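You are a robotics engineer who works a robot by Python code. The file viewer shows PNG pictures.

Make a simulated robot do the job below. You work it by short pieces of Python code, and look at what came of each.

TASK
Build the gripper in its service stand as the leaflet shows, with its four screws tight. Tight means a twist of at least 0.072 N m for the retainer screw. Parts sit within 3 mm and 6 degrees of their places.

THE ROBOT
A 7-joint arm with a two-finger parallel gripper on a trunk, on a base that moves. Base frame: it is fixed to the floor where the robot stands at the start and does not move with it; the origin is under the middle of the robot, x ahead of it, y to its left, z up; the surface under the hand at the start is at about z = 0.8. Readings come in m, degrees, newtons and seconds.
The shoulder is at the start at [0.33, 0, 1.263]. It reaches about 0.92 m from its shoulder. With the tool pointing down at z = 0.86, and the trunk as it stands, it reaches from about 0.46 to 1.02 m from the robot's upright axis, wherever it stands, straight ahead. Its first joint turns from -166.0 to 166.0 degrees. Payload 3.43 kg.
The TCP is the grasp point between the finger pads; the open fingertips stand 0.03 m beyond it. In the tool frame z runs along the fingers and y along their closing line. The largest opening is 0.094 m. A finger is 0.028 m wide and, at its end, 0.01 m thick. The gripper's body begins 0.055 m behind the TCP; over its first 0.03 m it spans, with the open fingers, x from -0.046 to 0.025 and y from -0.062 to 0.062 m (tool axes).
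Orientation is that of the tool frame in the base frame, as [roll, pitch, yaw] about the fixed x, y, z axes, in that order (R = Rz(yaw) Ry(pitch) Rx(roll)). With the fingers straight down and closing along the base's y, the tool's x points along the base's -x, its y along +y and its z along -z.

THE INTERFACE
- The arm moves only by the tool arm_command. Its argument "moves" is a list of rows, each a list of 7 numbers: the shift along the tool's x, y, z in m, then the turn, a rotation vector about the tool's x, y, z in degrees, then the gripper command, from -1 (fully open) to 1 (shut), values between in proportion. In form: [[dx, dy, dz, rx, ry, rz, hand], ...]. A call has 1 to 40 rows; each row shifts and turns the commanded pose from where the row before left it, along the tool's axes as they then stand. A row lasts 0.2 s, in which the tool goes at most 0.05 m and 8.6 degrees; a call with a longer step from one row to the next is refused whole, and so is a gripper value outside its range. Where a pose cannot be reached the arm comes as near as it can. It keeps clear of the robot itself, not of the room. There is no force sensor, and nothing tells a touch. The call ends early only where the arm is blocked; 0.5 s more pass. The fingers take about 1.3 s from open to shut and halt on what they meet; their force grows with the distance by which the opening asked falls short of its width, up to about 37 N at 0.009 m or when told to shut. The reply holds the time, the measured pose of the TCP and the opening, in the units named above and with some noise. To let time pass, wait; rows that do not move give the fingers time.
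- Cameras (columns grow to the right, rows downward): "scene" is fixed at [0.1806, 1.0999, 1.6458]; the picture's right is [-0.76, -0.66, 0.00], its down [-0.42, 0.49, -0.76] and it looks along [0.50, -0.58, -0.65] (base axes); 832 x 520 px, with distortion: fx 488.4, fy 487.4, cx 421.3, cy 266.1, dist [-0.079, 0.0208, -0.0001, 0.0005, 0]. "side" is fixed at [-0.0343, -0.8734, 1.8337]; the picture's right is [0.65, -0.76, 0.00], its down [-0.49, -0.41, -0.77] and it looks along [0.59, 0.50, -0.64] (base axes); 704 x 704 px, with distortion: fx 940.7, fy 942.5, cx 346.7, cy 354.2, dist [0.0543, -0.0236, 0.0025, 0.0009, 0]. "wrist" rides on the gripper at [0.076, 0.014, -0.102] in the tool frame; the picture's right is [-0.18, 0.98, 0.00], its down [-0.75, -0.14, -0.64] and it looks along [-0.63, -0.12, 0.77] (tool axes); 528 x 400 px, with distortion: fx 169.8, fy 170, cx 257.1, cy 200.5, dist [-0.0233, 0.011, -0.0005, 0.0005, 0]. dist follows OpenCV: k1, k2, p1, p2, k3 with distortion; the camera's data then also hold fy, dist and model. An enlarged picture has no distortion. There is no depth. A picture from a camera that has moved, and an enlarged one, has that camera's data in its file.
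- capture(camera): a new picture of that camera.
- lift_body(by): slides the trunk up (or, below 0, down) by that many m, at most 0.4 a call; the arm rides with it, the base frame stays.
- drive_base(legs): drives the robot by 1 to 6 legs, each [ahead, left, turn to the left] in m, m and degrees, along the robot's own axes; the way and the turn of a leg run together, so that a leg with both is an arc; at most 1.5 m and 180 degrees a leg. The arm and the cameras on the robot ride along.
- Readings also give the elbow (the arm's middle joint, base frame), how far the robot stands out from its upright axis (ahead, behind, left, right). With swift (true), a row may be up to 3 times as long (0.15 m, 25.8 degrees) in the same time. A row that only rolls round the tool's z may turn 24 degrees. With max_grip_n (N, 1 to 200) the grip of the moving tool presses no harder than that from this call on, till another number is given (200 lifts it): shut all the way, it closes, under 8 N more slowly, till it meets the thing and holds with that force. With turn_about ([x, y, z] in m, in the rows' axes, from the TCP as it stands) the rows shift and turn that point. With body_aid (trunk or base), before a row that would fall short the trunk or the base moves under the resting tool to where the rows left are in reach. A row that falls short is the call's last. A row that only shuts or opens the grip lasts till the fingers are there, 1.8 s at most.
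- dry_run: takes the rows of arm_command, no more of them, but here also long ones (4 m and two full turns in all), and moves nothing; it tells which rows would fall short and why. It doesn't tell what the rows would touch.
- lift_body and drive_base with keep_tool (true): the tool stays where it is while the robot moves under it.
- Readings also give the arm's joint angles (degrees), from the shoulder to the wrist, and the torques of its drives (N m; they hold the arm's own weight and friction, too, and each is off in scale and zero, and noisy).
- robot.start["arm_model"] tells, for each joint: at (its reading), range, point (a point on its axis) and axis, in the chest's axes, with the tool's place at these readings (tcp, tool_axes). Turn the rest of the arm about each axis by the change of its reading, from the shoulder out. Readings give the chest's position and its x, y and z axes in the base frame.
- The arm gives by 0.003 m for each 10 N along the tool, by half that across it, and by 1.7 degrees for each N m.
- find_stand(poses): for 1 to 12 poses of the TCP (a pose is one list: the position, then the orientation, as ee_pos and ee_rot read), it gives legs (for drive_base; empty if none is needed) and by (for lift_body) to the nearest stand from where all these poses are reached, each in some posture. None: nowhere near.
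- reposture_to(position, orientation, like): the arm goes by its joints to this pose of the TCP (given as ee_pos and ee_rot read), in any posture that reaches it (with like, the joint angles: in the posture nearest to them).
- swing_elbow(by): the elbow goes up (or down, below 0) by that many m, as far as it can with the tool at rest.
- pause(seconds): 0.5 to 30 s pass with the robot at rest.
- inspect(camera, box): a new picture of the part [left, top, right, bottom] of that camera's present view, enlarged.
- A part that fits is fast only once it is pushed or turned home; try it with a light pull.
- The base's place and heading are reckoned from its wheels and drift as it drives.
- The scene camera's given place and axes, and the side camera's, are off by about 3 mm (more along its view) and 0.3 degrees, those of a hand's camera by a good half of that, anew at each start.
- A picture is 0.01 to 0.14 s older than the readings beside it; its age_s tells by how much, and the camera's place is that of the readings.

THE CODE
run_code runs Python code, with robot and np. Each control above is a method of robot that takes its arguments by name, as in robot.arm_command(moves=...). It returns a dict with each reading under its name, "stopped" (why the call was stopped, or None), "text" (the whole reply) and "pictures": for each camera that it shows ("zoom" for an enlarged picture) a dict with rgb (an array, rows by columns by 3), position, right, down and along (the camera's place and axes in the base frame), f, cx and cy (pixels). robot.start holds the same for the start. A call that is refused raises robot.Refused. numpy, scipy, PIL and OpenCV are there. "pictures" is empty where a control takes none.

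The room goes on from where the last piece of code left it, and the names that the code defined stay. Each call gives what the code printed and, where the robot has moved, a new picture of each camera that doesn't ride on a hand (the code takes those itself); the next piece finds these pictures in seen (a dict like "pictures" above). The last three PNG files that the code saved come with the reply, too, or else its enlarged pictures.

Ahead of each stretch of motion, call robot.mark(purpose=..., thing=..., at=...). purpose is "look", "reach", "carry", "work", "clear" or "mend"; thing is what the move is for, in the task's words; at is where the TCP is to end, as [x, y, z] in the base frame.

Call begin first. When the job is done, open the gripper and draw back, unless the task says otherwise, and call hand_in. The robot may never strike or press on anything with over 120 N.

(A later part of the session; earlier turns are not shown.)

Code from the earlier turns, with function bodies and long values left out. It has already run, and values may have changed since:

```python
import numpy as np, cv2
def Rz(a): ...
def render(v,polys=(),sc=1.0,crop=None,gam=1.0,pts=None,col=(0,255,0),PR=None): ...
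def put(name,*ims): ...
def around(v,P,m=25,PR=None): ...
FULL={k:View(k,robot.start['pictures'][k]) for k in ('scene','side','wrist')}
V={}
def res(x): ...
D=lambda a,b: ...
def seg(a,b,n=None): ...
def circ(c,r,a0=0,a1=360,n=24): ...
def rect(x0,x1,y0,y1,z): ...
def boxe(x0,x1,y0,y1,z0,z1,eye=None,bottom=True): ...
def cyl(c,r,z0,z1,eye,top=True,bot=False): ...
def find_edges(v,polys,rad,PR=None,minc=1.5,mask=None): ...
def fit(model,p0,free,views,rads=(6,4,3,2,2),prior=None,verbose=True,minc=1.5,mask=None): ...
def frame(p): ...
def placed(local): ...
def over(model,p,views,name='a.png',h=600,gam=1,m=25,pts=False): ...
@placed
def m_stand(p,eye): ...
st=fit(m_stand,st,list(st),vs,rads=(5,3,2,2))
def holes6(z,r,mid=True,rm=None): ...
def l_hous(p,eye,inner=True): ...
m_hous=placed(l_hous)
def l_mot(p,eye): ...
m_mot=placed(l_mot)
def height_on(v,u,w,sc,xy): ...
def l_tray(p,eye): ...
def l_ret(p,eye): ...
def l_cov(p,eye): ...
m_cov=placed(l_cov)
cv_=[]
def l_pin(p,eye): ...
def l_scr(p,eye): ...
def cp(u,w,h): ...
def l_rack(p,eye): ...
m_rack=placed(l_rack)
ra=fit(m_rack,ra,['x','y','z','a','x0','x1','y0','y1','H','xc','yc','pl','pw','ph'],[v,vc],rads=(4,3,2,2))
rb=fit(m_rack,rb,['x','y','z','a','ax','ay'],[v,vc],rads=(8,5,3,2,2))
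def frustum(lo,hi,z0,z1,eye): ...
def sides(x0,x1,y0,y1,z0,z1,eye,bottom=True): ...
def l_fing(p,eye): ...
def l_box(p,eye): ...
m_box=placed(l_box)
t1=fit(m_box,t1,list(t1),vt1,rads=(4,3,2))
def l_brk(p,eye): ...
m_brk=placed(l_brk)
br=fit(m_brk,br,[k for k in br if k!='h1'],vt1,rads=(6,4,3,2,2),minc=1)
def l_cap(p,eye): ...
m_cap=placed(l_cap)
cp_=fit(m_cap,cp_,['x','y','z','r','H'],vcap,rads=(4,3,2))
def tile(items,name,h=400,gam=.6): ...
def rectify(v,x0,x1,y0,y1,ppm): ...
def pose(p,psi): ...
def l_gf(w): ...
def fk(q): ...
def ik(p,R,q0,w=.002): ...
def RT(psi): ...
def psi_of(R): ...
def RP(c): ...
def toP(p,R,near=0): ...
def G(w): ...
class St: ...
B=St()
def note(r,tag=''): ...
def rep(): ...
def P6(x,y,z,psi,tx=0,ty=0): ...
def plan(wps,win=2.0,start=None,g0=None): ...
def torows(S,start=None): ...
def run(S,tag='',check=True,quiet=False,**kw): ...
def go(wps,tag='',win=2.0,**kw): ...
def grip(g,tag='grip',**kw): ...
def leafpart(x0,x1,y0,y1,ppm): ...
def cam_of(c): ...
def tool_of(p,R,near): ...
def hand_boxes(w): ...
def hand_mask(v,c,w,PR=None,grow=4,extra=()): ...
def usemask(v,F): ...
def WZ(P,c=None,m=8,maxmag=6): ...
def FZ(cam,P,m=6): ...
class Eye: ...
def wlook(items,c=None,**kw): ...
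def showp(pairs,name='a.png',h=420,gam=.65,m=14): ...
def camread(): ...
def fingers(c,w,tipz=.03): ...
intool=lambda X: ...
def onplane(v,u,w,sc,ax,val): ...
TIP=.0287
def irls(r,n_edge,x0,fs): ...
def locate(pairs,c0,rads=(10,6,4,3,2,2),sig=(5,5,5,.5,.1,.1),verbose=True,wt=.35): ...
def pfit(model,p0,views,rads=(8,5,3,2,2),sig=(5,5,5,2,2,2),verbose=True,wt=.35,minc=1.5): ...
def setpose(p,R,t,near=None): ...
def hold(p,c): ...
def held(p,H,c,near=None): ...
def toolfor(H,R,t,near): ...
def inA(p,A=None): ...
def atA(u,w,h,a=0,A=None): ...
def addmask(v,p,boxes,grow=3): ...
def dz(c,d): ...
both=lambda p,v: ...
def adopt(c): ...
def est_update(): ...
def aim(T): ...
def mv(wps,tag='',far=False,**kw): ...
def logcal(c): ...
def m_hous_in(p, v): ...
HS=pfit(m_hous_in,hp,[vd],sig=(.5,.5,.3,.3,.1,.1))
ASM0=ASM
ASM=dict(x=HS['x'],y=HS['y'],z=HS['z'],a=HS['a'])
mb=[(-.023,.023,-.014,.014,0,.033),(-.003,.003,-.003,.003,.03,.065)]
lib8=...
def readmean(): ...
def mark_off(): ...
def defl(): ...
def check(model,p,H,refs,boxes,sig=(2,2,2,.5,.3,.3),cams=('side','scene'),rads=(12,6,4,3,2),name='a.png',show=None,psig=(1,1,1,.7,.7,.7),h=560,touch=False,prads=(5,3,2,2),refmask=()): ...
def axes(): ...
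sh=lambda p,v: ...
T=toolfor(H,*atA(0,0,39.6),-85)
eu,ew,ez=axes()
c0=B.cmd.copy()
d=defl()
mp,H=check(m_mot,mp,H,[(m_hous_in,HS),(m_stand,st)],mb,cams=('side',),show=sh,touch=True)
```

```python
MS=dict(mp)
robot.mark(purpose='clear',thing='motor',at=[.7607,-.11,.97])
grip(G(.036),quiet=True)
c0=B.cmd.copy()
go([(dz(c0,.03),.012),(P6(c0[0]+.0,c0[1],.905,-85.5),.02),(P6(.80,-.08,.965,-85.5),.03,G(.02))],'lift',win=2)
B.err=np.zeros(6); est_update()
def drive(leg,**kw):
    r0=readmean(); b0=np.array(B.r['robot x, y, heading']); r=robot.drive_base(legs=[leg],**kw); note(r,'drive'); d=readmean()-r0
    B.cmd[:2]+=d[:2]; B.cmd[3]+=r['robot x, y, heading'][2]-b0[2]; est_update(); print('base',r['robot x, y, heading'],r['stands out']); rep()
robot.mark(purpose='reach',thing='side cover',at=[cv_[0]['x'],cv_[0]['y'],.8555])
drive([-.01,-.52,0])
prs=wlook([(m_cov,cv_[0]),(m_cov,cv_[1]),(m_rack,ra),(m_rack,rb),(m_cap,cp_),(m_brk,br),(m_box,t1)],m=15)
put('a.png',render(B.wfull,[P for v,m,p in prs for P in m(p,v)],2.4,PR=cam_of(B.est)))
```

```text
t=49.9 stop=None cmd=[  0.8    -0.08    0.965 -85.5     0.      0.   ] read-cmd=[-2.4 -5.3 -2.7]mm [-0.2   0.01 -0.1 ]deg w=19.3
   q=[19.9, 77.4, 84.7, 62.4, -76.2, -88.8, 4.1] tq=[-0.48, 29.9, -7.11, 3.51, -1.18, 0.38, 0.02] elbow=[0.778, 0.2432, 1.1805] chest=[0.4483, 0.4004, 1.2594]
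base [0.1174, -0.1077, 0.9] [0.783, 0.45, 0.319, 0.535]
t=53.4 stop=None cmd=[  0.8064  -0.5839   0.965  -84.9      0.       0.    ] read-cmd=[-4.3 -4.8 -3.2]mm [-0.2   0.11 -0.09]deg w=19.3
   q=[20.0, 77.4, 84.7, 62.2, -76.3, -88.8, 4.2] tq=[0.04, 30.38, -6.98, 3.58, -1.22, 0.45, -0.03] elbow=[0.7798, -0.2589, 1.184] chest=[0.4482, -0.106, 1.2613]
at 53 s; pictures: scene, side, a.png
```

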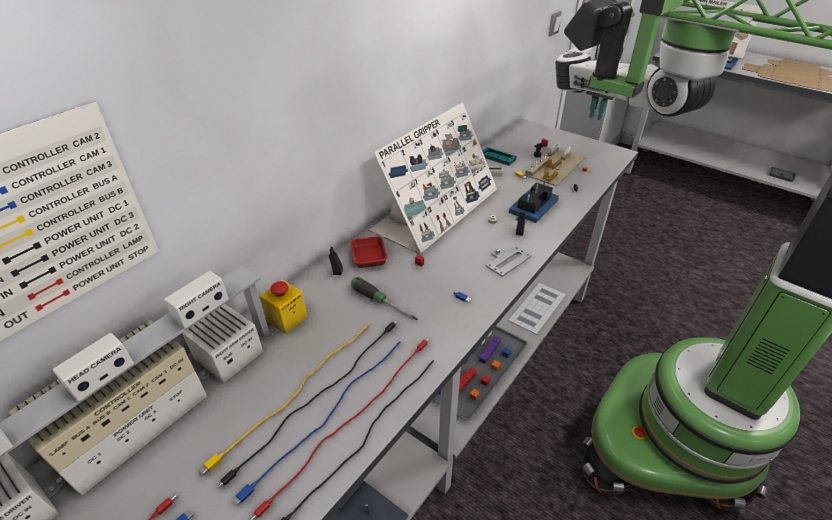

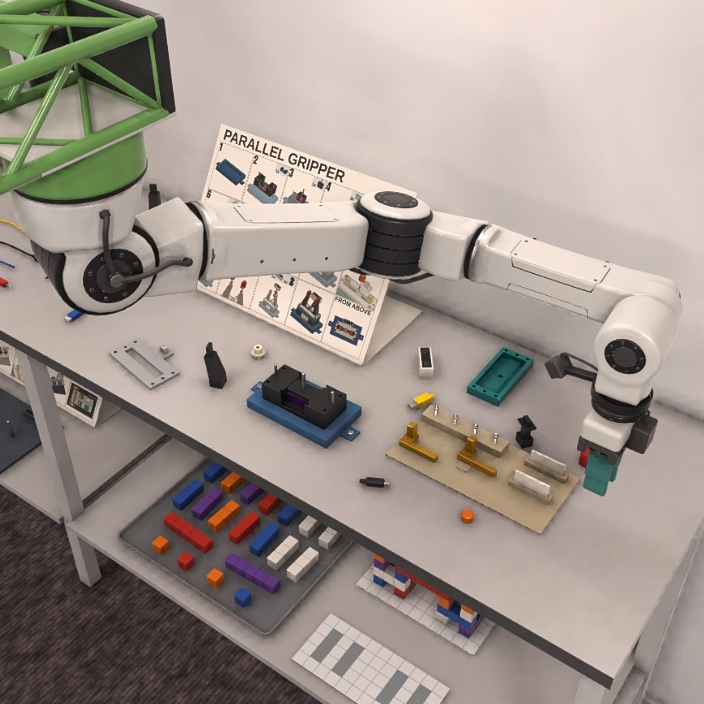

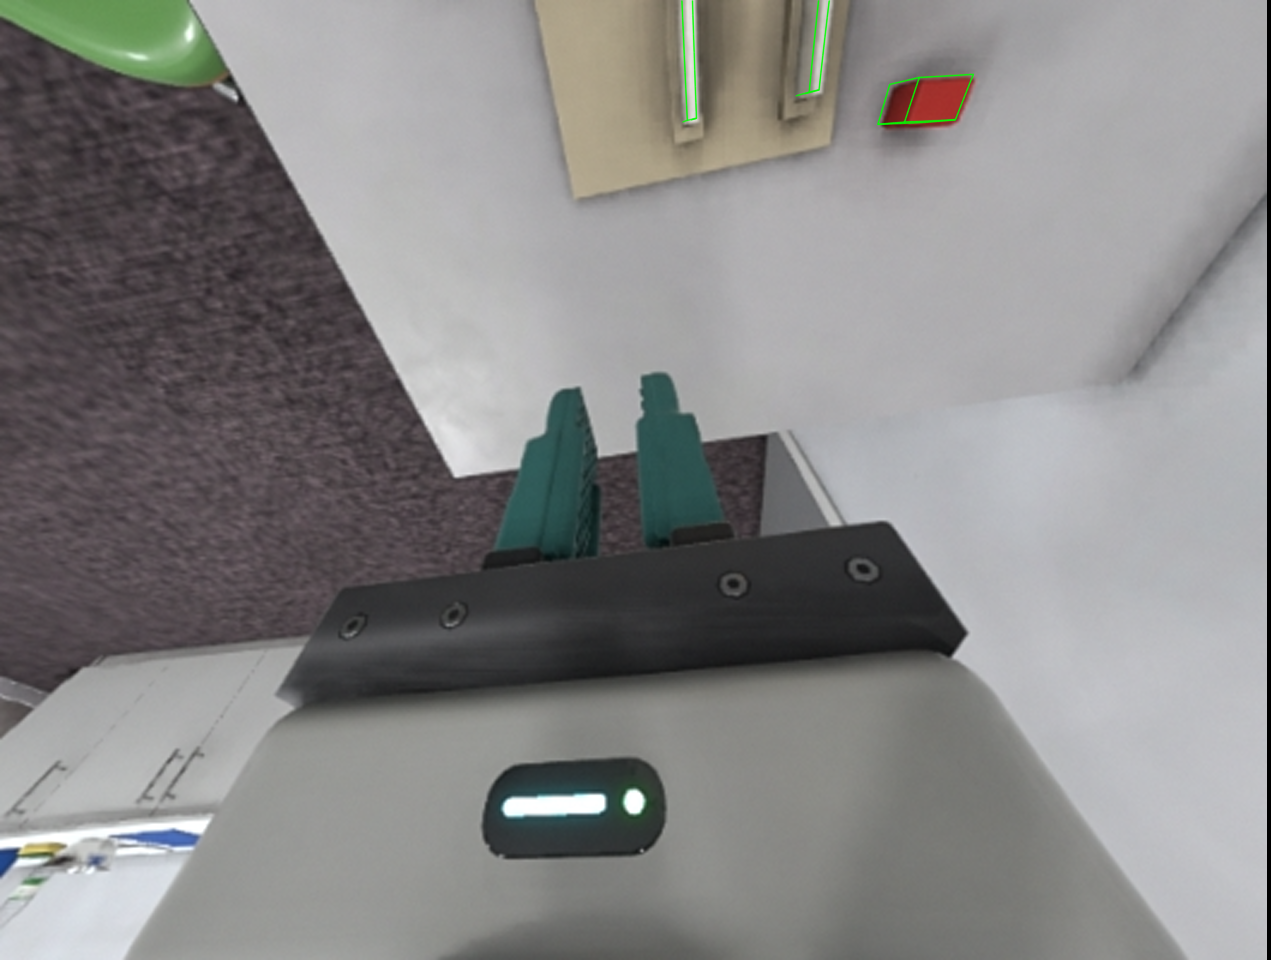

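```python
vd=FZ('side',m_hous(HS,FULL['side'])); vc=FZ('scene',m_hous(HS,FULL['scene'])); vd.m=None; vc.m=None
def l_top(p,eye):
    return [P for P in l_hous(p,eye) if P[:,2].max()>.02]
m_htop=placed(l_top)
HS=pfit(m_htop,HS,[vd,vc],sig=(1,1,1,1,1,1),rads=(3,2,2)); print(inA(HS,ASM0))
def l_shaft(p,eye): return cyl((0,0),.003,p['H']+.003,p['Hs']-.0015,eye,top=False)+rect(-p['L']/2,p['L']/2,-p['W']/2,p['W']/2,p['H'])
m_shaft=placed(l_shaft)
MS=pfit(m_shaft,dict(MS,ax=0,ay=0),[vd,vc],sig=(1,1,1,1,.3,.3),rads=(3,2,2))
ASM=dict(x=HS['x'],y=HS['y'],z=HS['z'],a=HS['a']); print(inA(MS))
tile([(lambda p,v:m_htop(HS,v)+m_shaft(MS,v),None,v) for v in(vd,vc)],'a.png',600)
# the kit board as a landmark
def l_board(p,eye): return rect(-p['L']/2,p['L']/2,-p['W']/2,p['W']/2,0)
m_board=placed(l_board)
vb=[V['d_rack'],V['d_cov'],V['c_kit'],V['d_cap']]
a=V['d_rack'].onz(54,714,.8077,1.6); b=V['d_cov'].onz(871,652,.8077,1.6); d=(b-a)@Rz(-85.6); print(a,b,d)
kb=dict(x=(a[0]+b[0])/2,y=(a[1]+b[1])/2,z=.8075,a=-85.6,L=abs(d[0]),W=abs(d[1]))
prs=wlook([(m_cov,cv_[0]),(m_cov,cv_[1]),(m_box,t1)],m=15)
c=locate(prs,B.est,rads=(25,15,8,4,3,2),sig=(4,4,1.5,.4,.1,.1)); B.est=c
vs=[FZ('side',fingers(c,.0193)),FZ('scene',fingers(c,.0193))]
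wf=WZ(fingers(c,.0193)+[np.array([c[:3]+[0,0,.03]])],c)
Pg=[seg(c[:3]+RP(c)@[.014,y,z0],c[:3]+RP(c)@[.014,y,z1],2) for y in(.00965,.01965,.02465) for z0,z1 in((-.03,.0287),)]+[seg(c[:3]+RP(c)@[.014,0,z],c[:3]+RP(c)@[.014,.03,z],2) for z in(.0287,.01,0,-.01,-.02)]
put('b.png',render(wf,Pg,2,gam=.6))
```

```text
part [  0.7607  -0.1082   0.8137 -85.2932  -0.1267  -0.0094] minus start [ 0.16  0.11 -0.02  0.26  0.15 -0.02] sd [0.17 0.14 0.13 0.11 0.21 0.13] n [232, 232] med 0.23
[ 0.44  0.33  0.72  0.27 -0.13 -0.01]
part [  0.7608  -0.1087   0.8185 -85.3796   0.0052  -0.0026] minus start [-0.15 -0.01 -0.21  0.19  0.01 -0.  ] sd [0.3  0.28 0.28 0.73 0.28 0.26] n [59, 59] med 0.23
[ 0.51  0.08  4.73 -0.09  0.01 -0.  ]
[ 0.767  -0.2688  0.8077] [ 0.9159 -0.5161  0.8077] [0.2581 0.1295 0.    ]
tool [  0.8049  -0.5824   0.9641 -84.9003  -0.0079   0.0198] minus start [-1.5   1.5  -0.89 -0.   -0.01  0.02] sd [0.35 0.28 0.63 0.08 0.1  0.1 ] n [40, 42, 90] med 0.31
at 53 s; pictures: a.png, b.png
```

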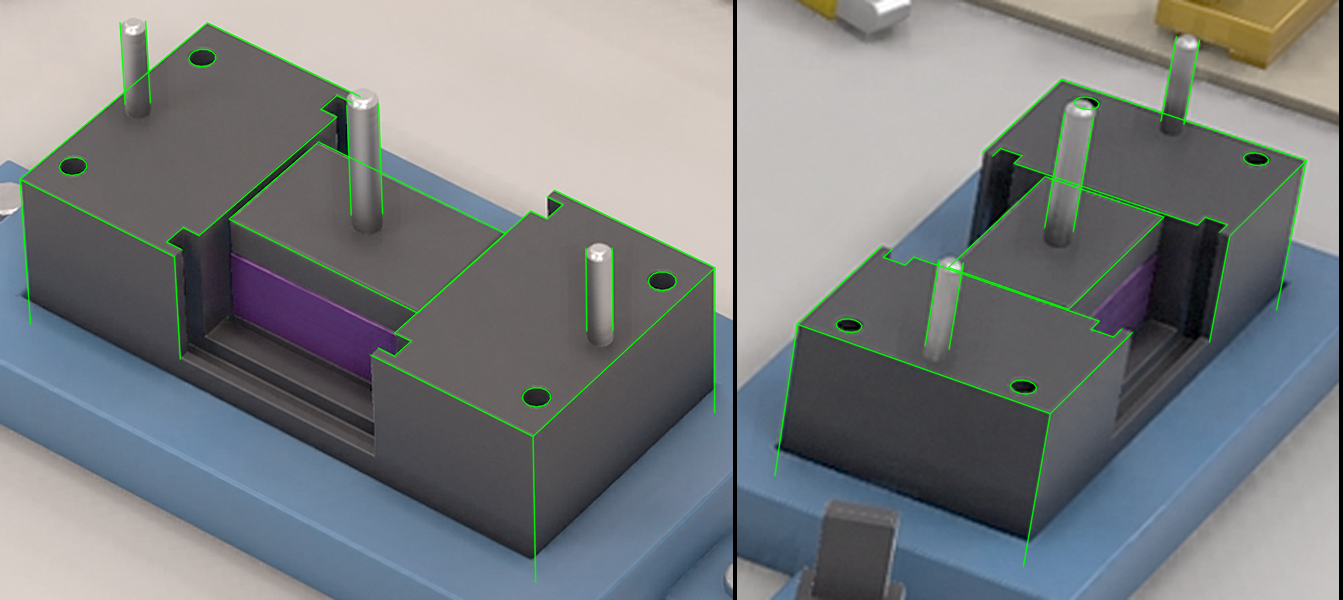

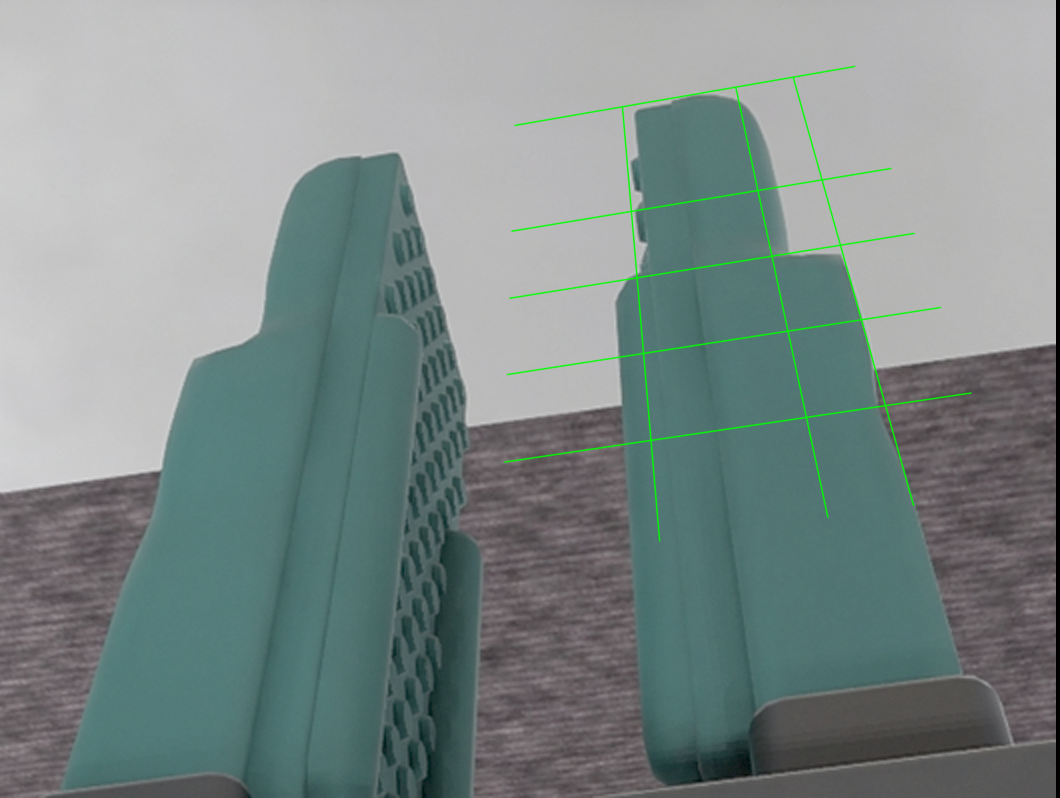

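```python
kb=fit(m_board,kb,['x','y','z','a','L','W'],vb,rads=(6,4,2,2))
adopt(c); mark_off()
def above(p,z,dpsi=0,psi=None): return P6(p['x'],p['y'],z,p['a']+dpsi if psi is None else psi)
q=cv_[0]
mv([(above(q,.915)+P6(-.005,-.008,0,0),.035),(above(q,.873),.018)],'to cover',far=True)
prs=wlook([(m_cov,cv_[0]),(m_cov,cv_[1]),(m_box,t1),(m_brk,br),(m_board,kb)])
c=locate(prs,B.est,rads=(20,12,6,3,2),sig=(3,3,2,.5,.2,.2)); logcal(c); adopt(c); mark_off(); showp(prs,h=380)
```

```text
x=842.40(0.14) y=-391.92(0.07) z=807.07(0.13) a=-85.55(0.05) L=259.26(0.12) W=130.10(0.18) | n [17, 16, 38, 11] med 0.22
t=56.3 stop=None cmd=[  0.8935  -0.4711   0.873  -85.6961   0.       0.    ] read-cmd=[-1.  -7.5 -0.1]mm [ 0.2   0.02 -0.2 ]deg w=19.3
   q=[5.1, 70.3, 88.6, 61.9, -71.7, -82.0, 18.5] tq=[-0.29, 30.07, -6.26, 4.18, -1.24, 0.34, 0.03] elbow=[0.7939, -0.1678, 1.1354] chest=[0.4483, -0.1059, 1.2608]
tool [  0.8944  -0.472    0.8745 -85.4158  -0.0583   0.023 ] minus start [ 0.89 -0.96  1.5   0.28 -0.06  0.02] sd [0.1  0.08 0.15 0.05 0.11 0.11] n [56, 49, 83, 169, 14] med 0.49
at 56 s; pictures: scene, side, a.png
```

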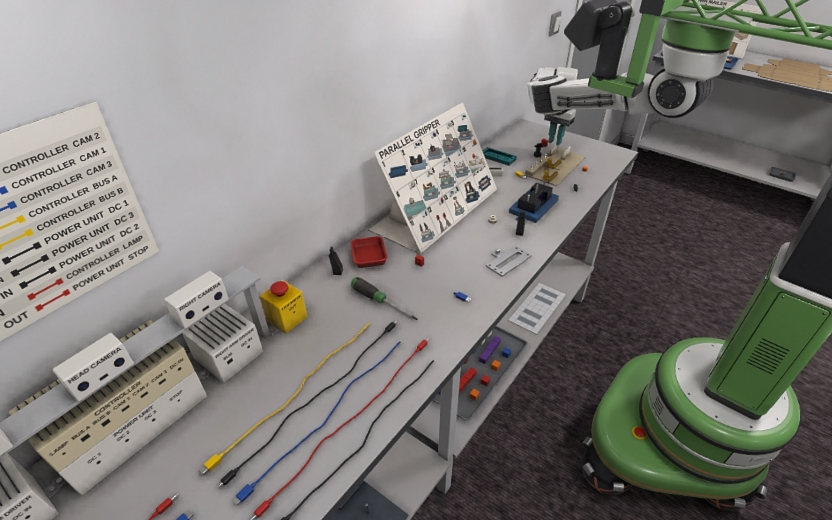

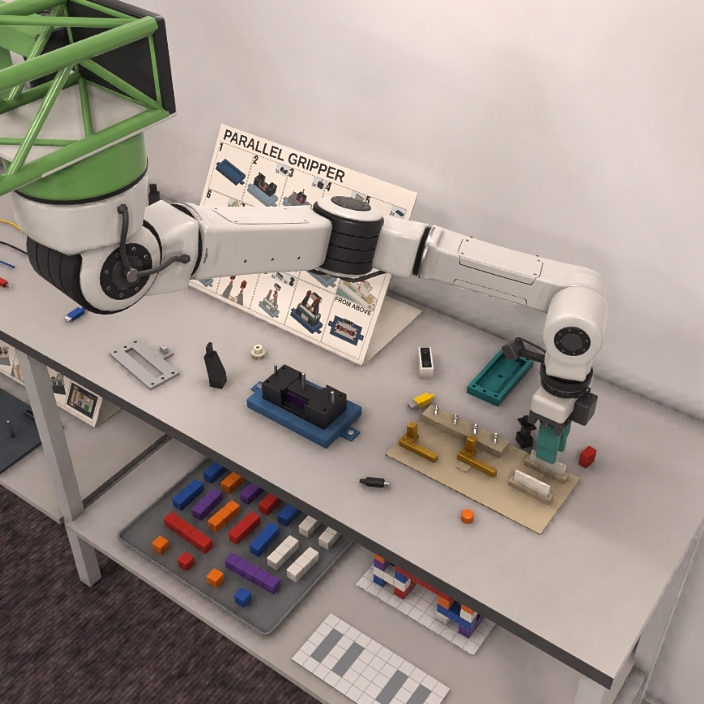

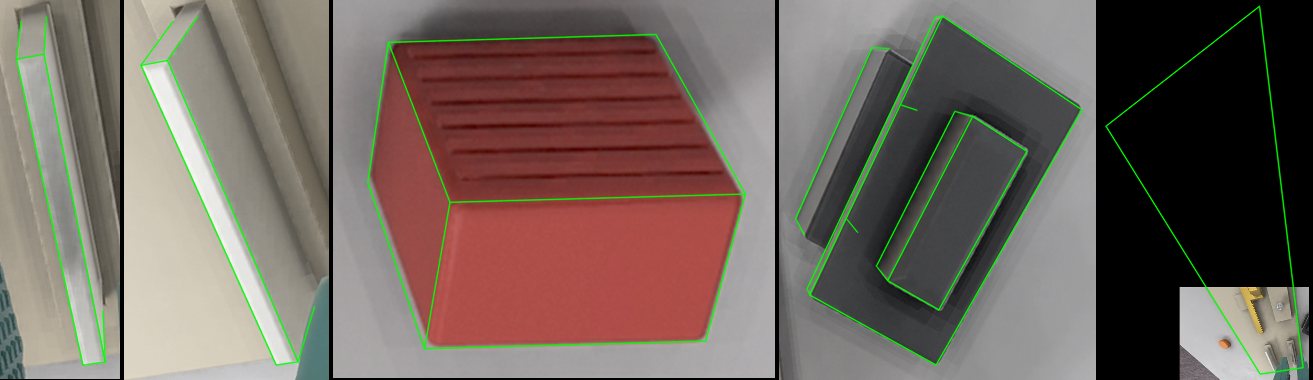

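```python
def l_covf(p,eye): return boxe(-p['L']/2,p['L']/2,-p['W']/2,p['W']/2,0,p['H'],eye)
m_covf=placed(l_covf); cb=[(-.027,.027,-.002,.002,0,.03)]
def take_cover(q,w):
    mv([(above(q,.865),.008),(above(q,.855),.008)],'down cover',quiet=True,win=1.5)
    grip(1.)
    assert .0005<B.r['width']<.006
    p=dict(x=q['x'],y=q['y'],z=.8368-.0295,a=q['a'],L=.0538,W=.0039,H=.0295)
    H=hold(p,B.est); H=(np.diag([-1,1,-1.]),np.array([H[1][0],0,H[1][2]]))
    pre=toolfor(H,*atA(0,w,44.5),-85)
    robot.mark(purpose='carry',thing='side cover',at=[float(x) for x in dz(pre,-.02)[:3]])
    c0=B.est.copy()
    mv([(dz(c0,.022),.01),(dz(c0,.075)+P6(-.005,.02,0,0),.03),(P6(pre[0]+.01,pre[1]-.04,.955,pre[3]),.042),(dz(pre,.025),.025),(pre,.012)],'carry cover',far=True,win=2.2)
    p=held(p,H,B.est)
    return check(m_covf,p,H,[(m_htop,HS),(m_stand,st)],cb,show=lambda p,v:m_covf(p,v)+m_htop(HS,v),rads=(25,15,8,4,3,2),sig=(3,3,2,.5,.3,.3),psig=(1.5,.5,1.5,.7,.7,1))
cp1,H=take_cover(cv_[0],24)
```

```text
t=58.7 stop=None cmd=[  0.8935  -0.4711   0.855  -85.9764   0.0583  -0.023 ] read-cmd=[-0.4 -7.1 -3.4]mm [-0.02 -0.05 -0.08]deg w=2.7
   q=[5.6, 68.5, 88.9, 60.1, -70.5, -80.4, 19.8] tq=[-0.23, 29.49, -6.25, 4.3, -1.26, 0.33, 0.0] elbow=[0.7896, -0.1723, 1.1262] chest=[0.4483, -0.1059, 1.2608]
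t=62.7 stop=None cmd=[  0.7846  -0.1062   0.9059 -85.2932   0.       0.    ] read-cmd=[-1.9 -6.1 -3.1]mm [-0.31  0.21 -0.08]deg w=2.7
   q=[-59.9, 74.9, 105.8, 119.0, -68.9, -84.2, 24.2] tq=[0.1, 19.24, -5.97, 4.69, -1.19, 0.37, 0.01] elbow=[0.6526, 0.1853, 1.154] chest=[0.4474, -0.1058, 1.2604]
tool [  0.7819  -0.1068   0.904  -85.2747  -0.0385   0.0299] minus start [-2.68 -0.6  -1.88  0.02 -0.04  0.03] sd [0.36 0.3  0.65 0.2  0.23 0.25] n [120, 57] med 0.34
part [  0.7818  -0.1069   0.8571 -85.4661  -0.0351  -0.4667] minus start [-0.14  0.02  0.77 -0.19 -0.   -0.43] sd [0.23 0.24 0.3  0.38 0.5  0.39] n [45, 44, 19] med 0.42
in assembly frame [ 0.38 21.11 43.39 -0.17 -0.04 -0.47]
at 63 s; pictures: scene, side, a.png
```

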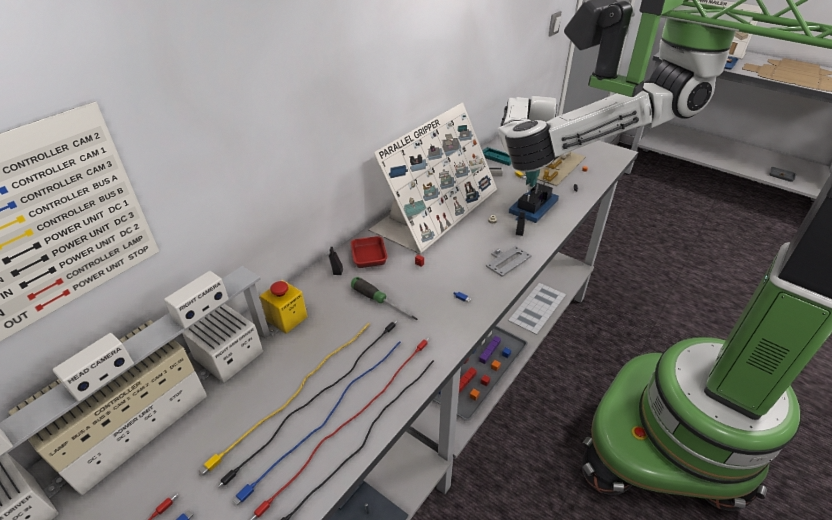

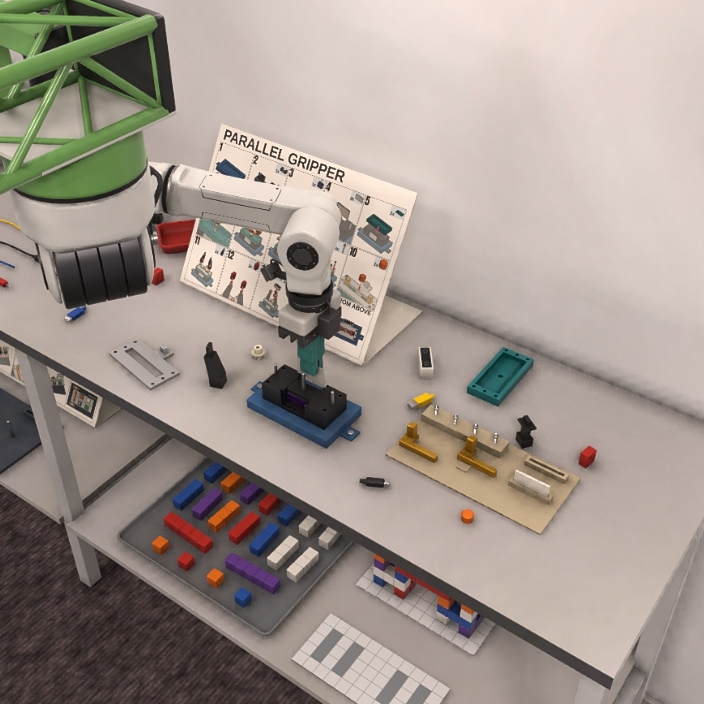

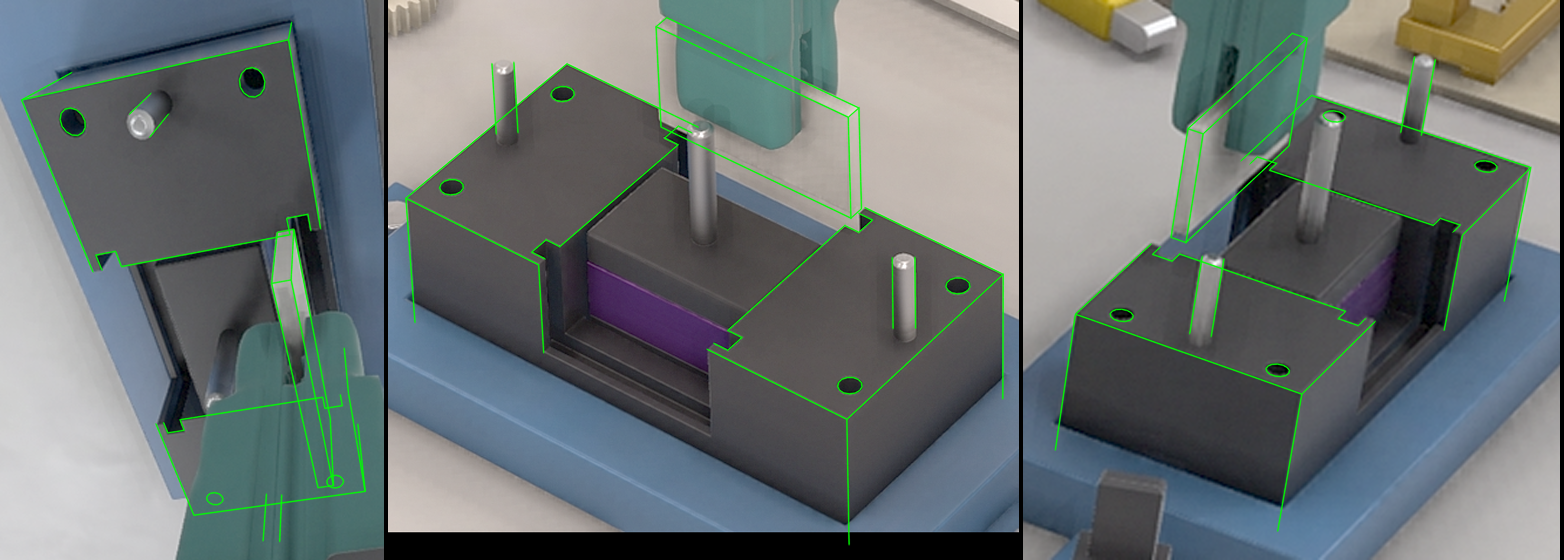

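```python
B.cmd[3]+=.2; B.err[3]-=.2
shc=lambda p,v:m_covf(p,v)+m_htop(HS,v)
def align(H,u,w,h,a=0,near=None,tilt=True,v=.004,lead=.002):
    T=toolfor(H,*atA(u,w,h,a),B.est[3] if near is None else near)
    if not tilt:
        R,t=atA(u,w,h,a); T[4:]=B.est[4:]; T[:3]=t-RP(T)@H[1]
    mv([(dz(T,lead),v),(T,v/2)],'align',win=1.5); return T
align(H,0,24,39.3)
cp1,H=check(m_covf,cp1,H,[(m_htop,HS),(m_stand,st)],cb,show=shc,psig=(.5,.3,.5,.4,.4,.4))
```

```text
t=63.8 stop=None cmd=[  0.7848  -0.1066   0.9    -84.9201   0.4679   0.0032] read-cmd=[ 0.5 -6.6 -2.4]mm [-0.18  0.06 -0.36]deg w=2.7
   q=[-59.7, 74.6, 106.1, 118.5, -68.1, -84.1, 23.8] tq=[-0.07, 20.17, -6.44, 4.67, -1.19, 0.18, 0.04] elbow=[0.6554, 0.1847, 1.1524] chest=[0.4475, -0.1059, 1.2604]
tool [  0.7845  -0.1067   0.8992 -84.9397   0.3741  -0.0116] minus start [-0.25 -0.13 -0.79  0.16 -0.06 -0.04] sd [0.35 0.28 0.62 0.2  0.23 0.26] n [121, 53] med 0.37
part [  0.7844  -0.1064   0.8525 -85.19     0.0267  -0.2111] minus start [-0.01  0.06  0.24 -0.06 -0.01 -0.15] sd [0.17 0.16 0.27 0.29 0.34 0.28] n [45, 52, 28] med 0.52
in assembly frame [ 0.1  23.76 38.75  0.1   0.03 -0.21]
at 64 s; pictures: scene, side, a.png
```

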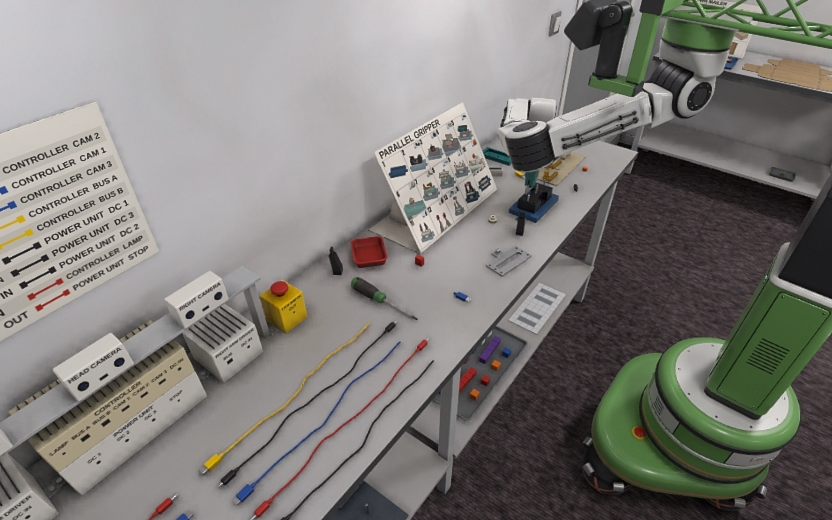

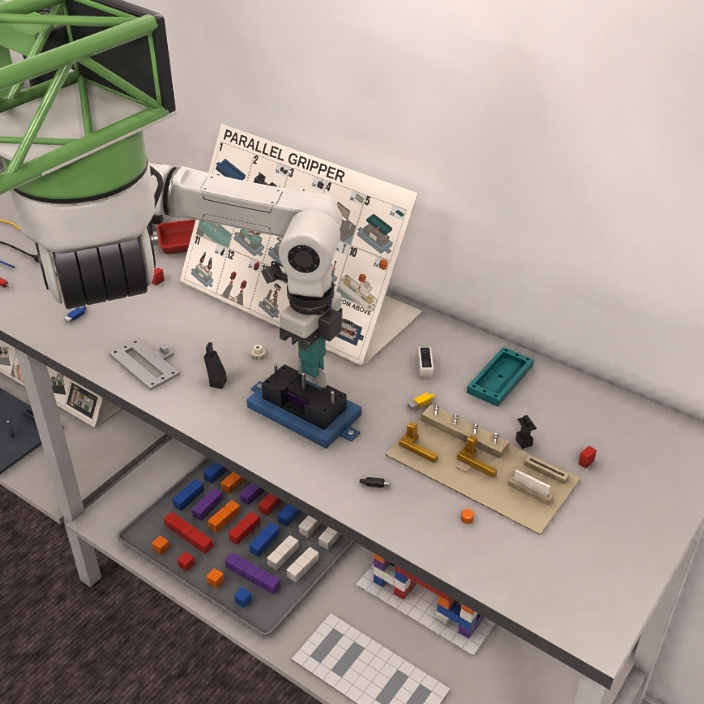

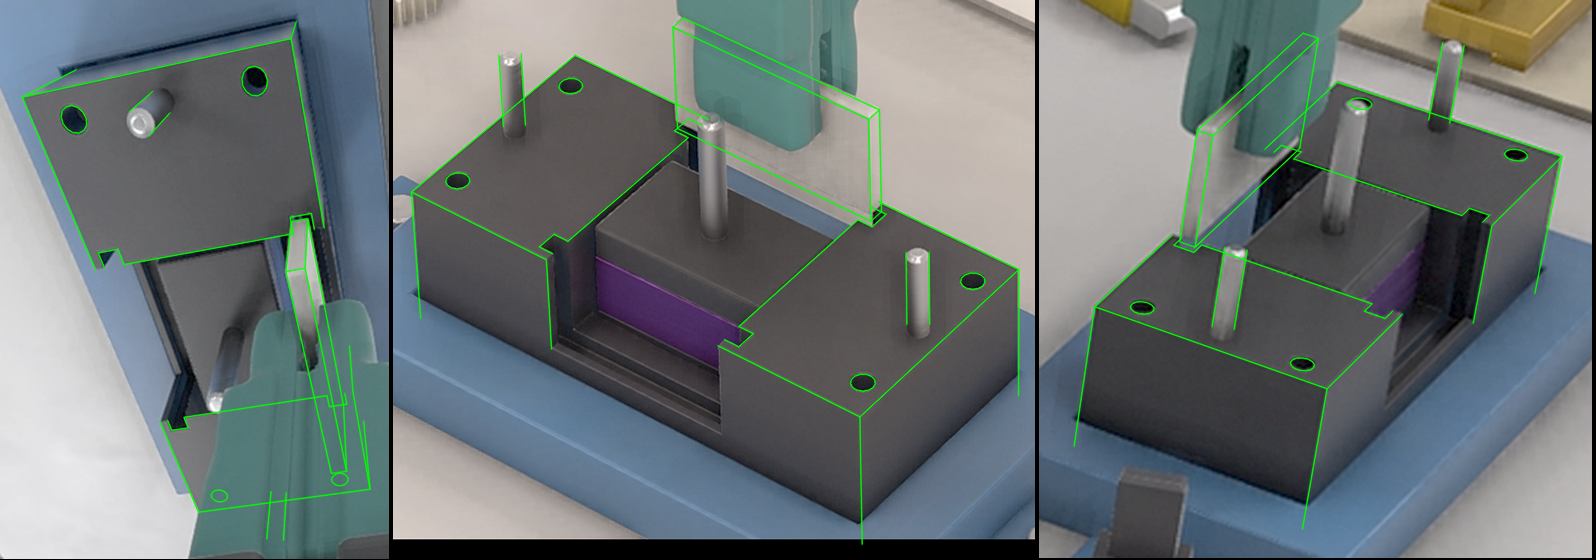

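```python
eu,ew,ez=axes()
def tiph(): return (B.est[2]-TIP-ASM['z'])*1000
c0=B.cmd.copy()
go([(c0+.35*ew-4.5*ez,.002)],'enter slot',win=1); est_update(); d=defl(); print(d.round(1))
if d[2]<1.8:
    go([(B.cmd-(tiph()-41.5)*ez,.004)],'lower cover',win=1.5); est_update()
cp1,H=check(m_covf,cp1,H,[(m_htop,HS),(m_stand,st)],cb,show=shc,psig=(.5,.3,.5,.4,.4,.4)); print(tiph())
```

```text
t=64.8 stop=None cmd=[  0.7849  -0.1067   0.8947 -84.9201   0.4679   0.0032] read-cmd=[ 1.  -4.9 -1.4]mm [-0.18  0.06 -0.26]deg w=2.7
   q=[-59.7, 74.3, 106.4, 118.1, -67.7, -83.8, 24.0] tq=[-0.4, 19.74, -6.59, 3.9, -1.06, 0.39, 0.08] elbow=[0.653, 0.1826, 1.1505] chest=[0.4474, -0.1059, 1.2604]
[ 0.1  0.3  0.1  0.  -0.   0.1]
t=66.1 stop=None cmd=[  0.7849  -0.1067   0.8839 -84.9201   0.4679   0.0032] read-cmd=[ 2.7 -5.3 -0.6]mm [-0.48 -0.07  0.03]deg w=2.7
   q=[-59.5, 73.4, 107.4, 116.8, -67.1, -83.2, 24.8] tq=[0.14, 20.04, -7.46, 3.76, -0.76, 0.62, -0.01] elbow=[0.6523, 0.1818, 1.1468] chest=[0.4474, -0.1058, 1.2604]
tool [  0.7849  -0.1072   0.885  -84.8184   0.4347  -0.0322] minus start [-0.01 -0.53  1.05  0.12  0.06 -0.02] sd [0.31 0.23 0.56 0.19 0.21 0.25] n [121, 51] med 0.34
part [  0.7848  -0.1067   0.8385 -85.0671   0.0283  -0.2273] minus start [ 0.03  0.07  0.23  0.   -0.02 -0.07] sd [0.2  0.21 0.27 0.32 0.36 0.29] n [30, 30, 10] med 0.45
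in assembly frame [ 0.52 24.12 24.8   0.23  0.03 -0.23]
42.55414599791052
at 66 s; pictures: scene, side, a.png
```

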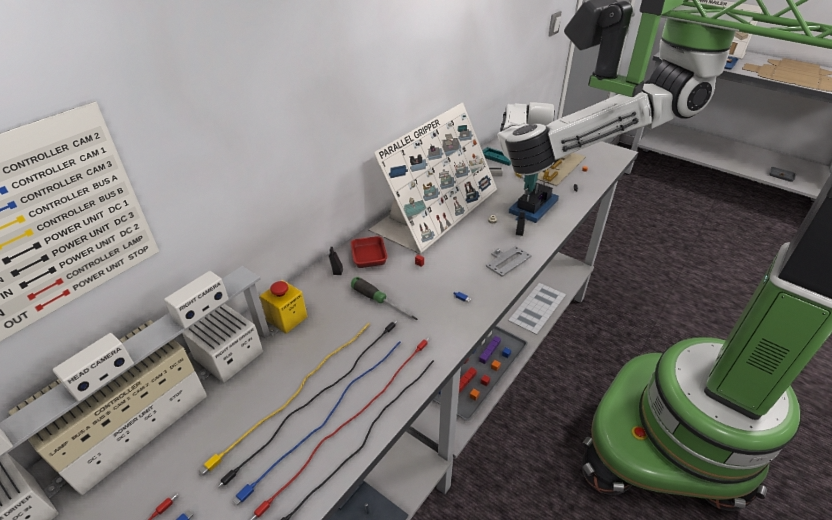

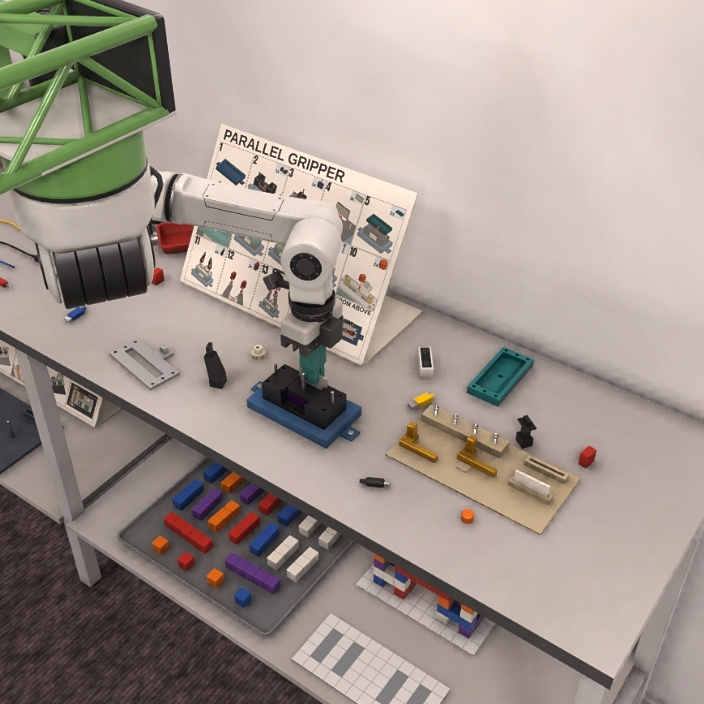

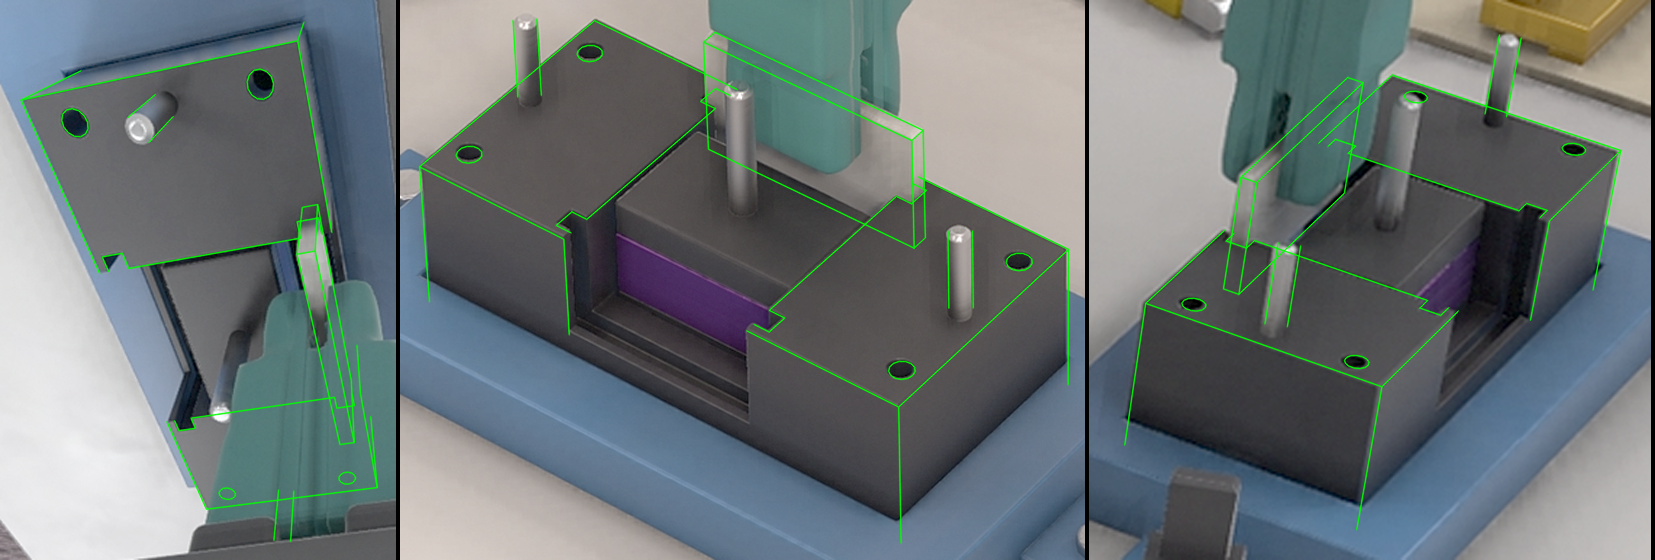

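```python
robot.mark(purpose='clear',thing='side cover',at=[float(x) for x in dz(B.est,.06)[:3]])
grip(G(.010))
def look(P,name='a.png',cams=('side','scene'),wrist=True,h=560,gam=.6,polys=None,m=14):
    vs=([WZ(P)] if wrist else [])+[FZ(k,P) for k in cams]; ims=[]
    for v in vs:
        c=np.clip(around(v,P,m),0,[*v.rgb.shape[1::-1]]*2); ims.append(render(v,polys(v) if polys else [],h/(c[3]-c[1]),c,gam))
    W=sum(i.shape[1]+4 for i in ims)
    if W>1900: ims=[cv2.resize(i,None,fx=1880/W,fy=1880/W,interpolation=cv2.INTER_AREA) for i in ims]
    put(name,*ims); return vs
def abox(u0,u1,w0,w1,h0,h1):
    Ra,ta=frame(ASM); return [np.array([[u,w,h] for u in(u0,u1) for w in(w0,w1) for h in(h0,h1)])/1000@Ra.T+ta]
vs=look(abox(-40,40,-29,29,20,50))
```

```text
t=66.8 stop=None cmd=[  0.7849  -0.1072   0.885  -84.9201   0.4679   0.0032] read-cmd=[ 3.1 -4.8  0.5]mm [-0.48 -0.07  0.03]deg w=9.5
   q=[-59.5, 73.5, 107.2, 116.6, -67.2, -83.2, 25.0] tq=[-0.47, 19.7, -6.12, 4.91, -1.17, 0.36, -0.03] elbow=[0.6517, 0.1837, 1.1453] chest=[0.4475, -0.1059, 1.2604]
at 67 s; pictures: scene, side, a.png
```

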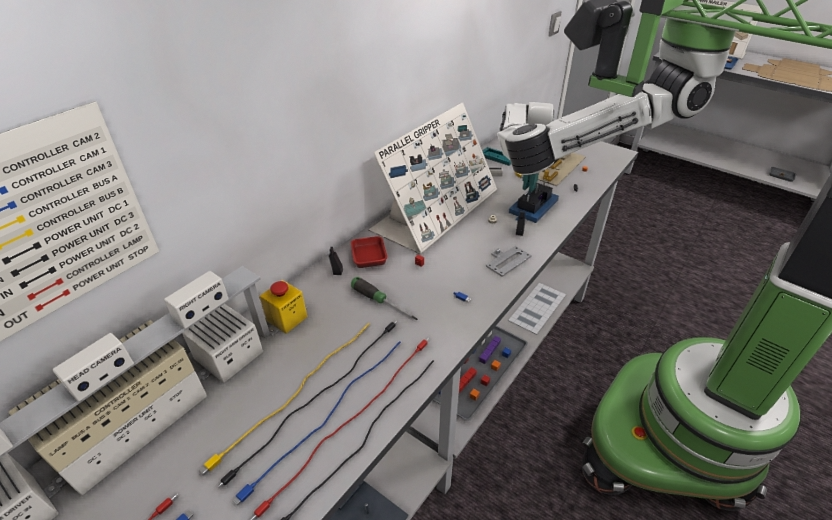

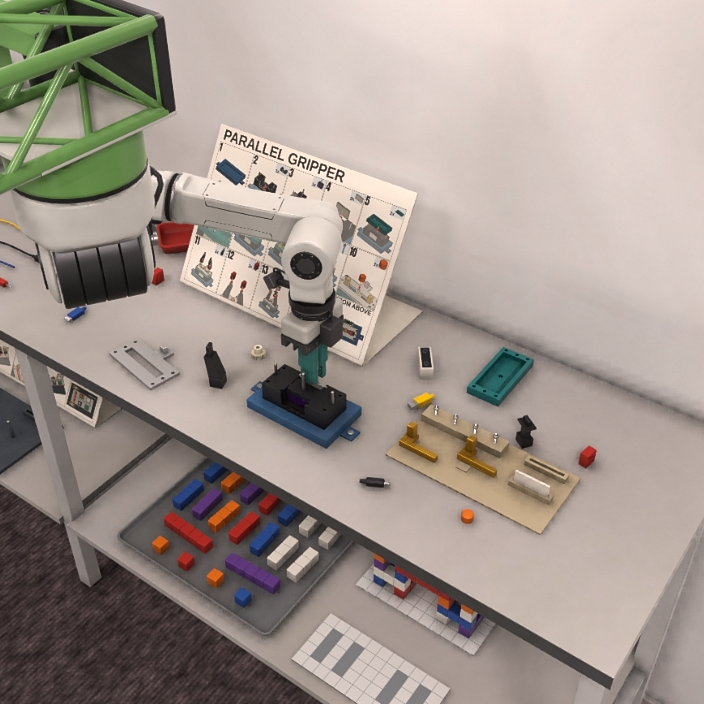

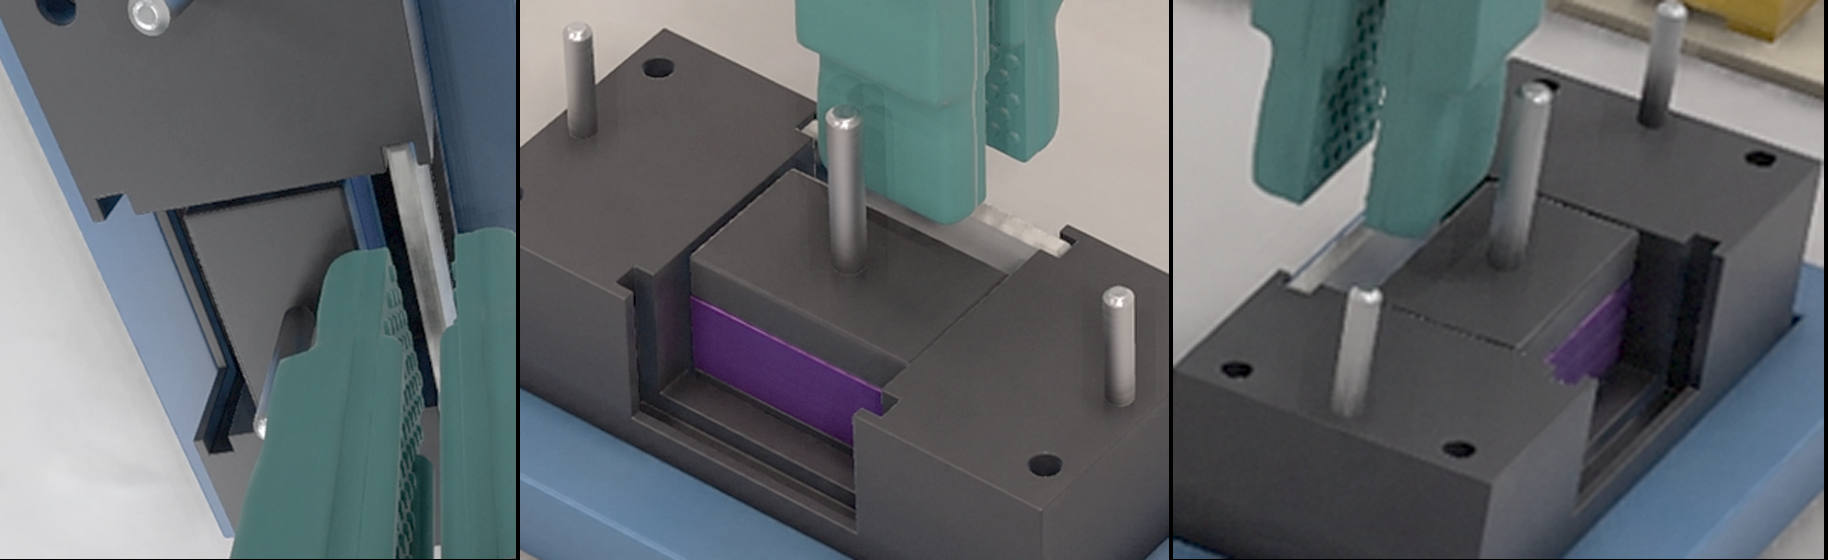

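```python
q=cv_[1]
robot.mark(purpose='reach',thing='side cover',at=[q['x'],q['y'],.855])
c0=B.est.copy()
mv([(dz(c0,.04),.018),(P6(c0[0]+.008,c0[1]-.04,.95,-85.4),.035,G(.019)),(above(q,.925)+P6(-.003,.02,0,0),.042),(above(q,.873),.018)],'to cover',far=True,win=2.2)
prs=wlook([(m_cov,cv_[1]),(m_box,t1),(m_brk,br),(m_cap,cp_)])
c=locate(prs,B.est,rads=(25,15,8,4,3,2),sig=(3,3,2,.5,.2,.2)); logcal(c); adopt(c); mark_off(); showp(prs,'b.png',h=300)
assert np.abs(c-above(q,.873))[:3].max()<.005
cp2,H=take_cover(q,-24)
```

```text
t=70.5 stop=None cmd=[  0.8437  -0.475    0.873  -85.6644   0.       0.    ] read-cmd=[-0.1 -6.8 -2. ]mm [-0.14  0.22 -0.28]deg w=19.2
   q=[3.7, 69.0, 90.2, 72.0, -69.7, -83.6, 9.8] tq=[-0.54, 27.78, -7.05, 4.86, -1.15, 0.42, 0.01] elbow=[0.7915, -0.1595, 1.1298] chest=[0.4486, -0.1062, 1.26]
tool [  0.8439  -0.476    0.8728 -85.6697   0.0139  -0.0927] minus start [ 0.27 -0.96 -0.2  -0.01  0.01 -0.09] sd [0.11 0.09 0.11 0.04 0.09 0.08] n [49, 80, 220, 37] med 0.48
t=72.5 stop=None cmd=[  0.8437  -0.475    0.855  -85.6591  -0.0139   0.0927] read-cmd=[-0.9 -3.8 -1.2]mm [-0.14  0.14 -0.38]deg w=3.1
   q=[3.4, 67.4, 90.8, 71.1, -68.5, -82.2, 10.4] tq=[-0.28, 27.53, -6.77, 4.5, -1.25, 0.29, 0.05] elbow=[0.7876, -0.1568, 1.1211] chest=[0.4486, -0.1061, 1.26]
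t=76.6 stop=None cmd=[  0.7368  -0.1102   0.9059 -85.2932   0.       0.    ] read-cmd=[ 1.6 -3.7 -0.9]mm [-0.51  0.12 -0.29]deg w=2.9
   q=[-63.0, 74.7, 108.4, 127.0, -66.5, -85.1, 19.1] tq=[-0.17, 18.35, -5.94, 4.61, -1.21, 0.18, 0.0] elbow=[0.6366, 0.1926, 1.1523] chest=[0.4466, -0.106, 1.2622]
tool [  0.7374  -0.1095   0.9062 -85.2577   0.0355  -0.0549] minus start [ 0.59  0.64  0.29  0.04  0.04 -0.05] sd [0.29 0.28 0.5  0.14 0.22 0.25] n [156, 50] med 0.36
part [  0.7378  -0.1099   0.8594 -85.1689  -0.0309   0.513 ] minus start [ 0.44 -0.43  0.88  0.09 -0.09  0.48] sd [0.27 0.34 0.36 0.49 0.54 0.53] n [25, 36, 30] med 0.39
in assembly frame [ -0.15 -22.91  45.67   0.12  -0.03   0.51]
at 77 s; pictures: scene, side, b.png, a.png
```

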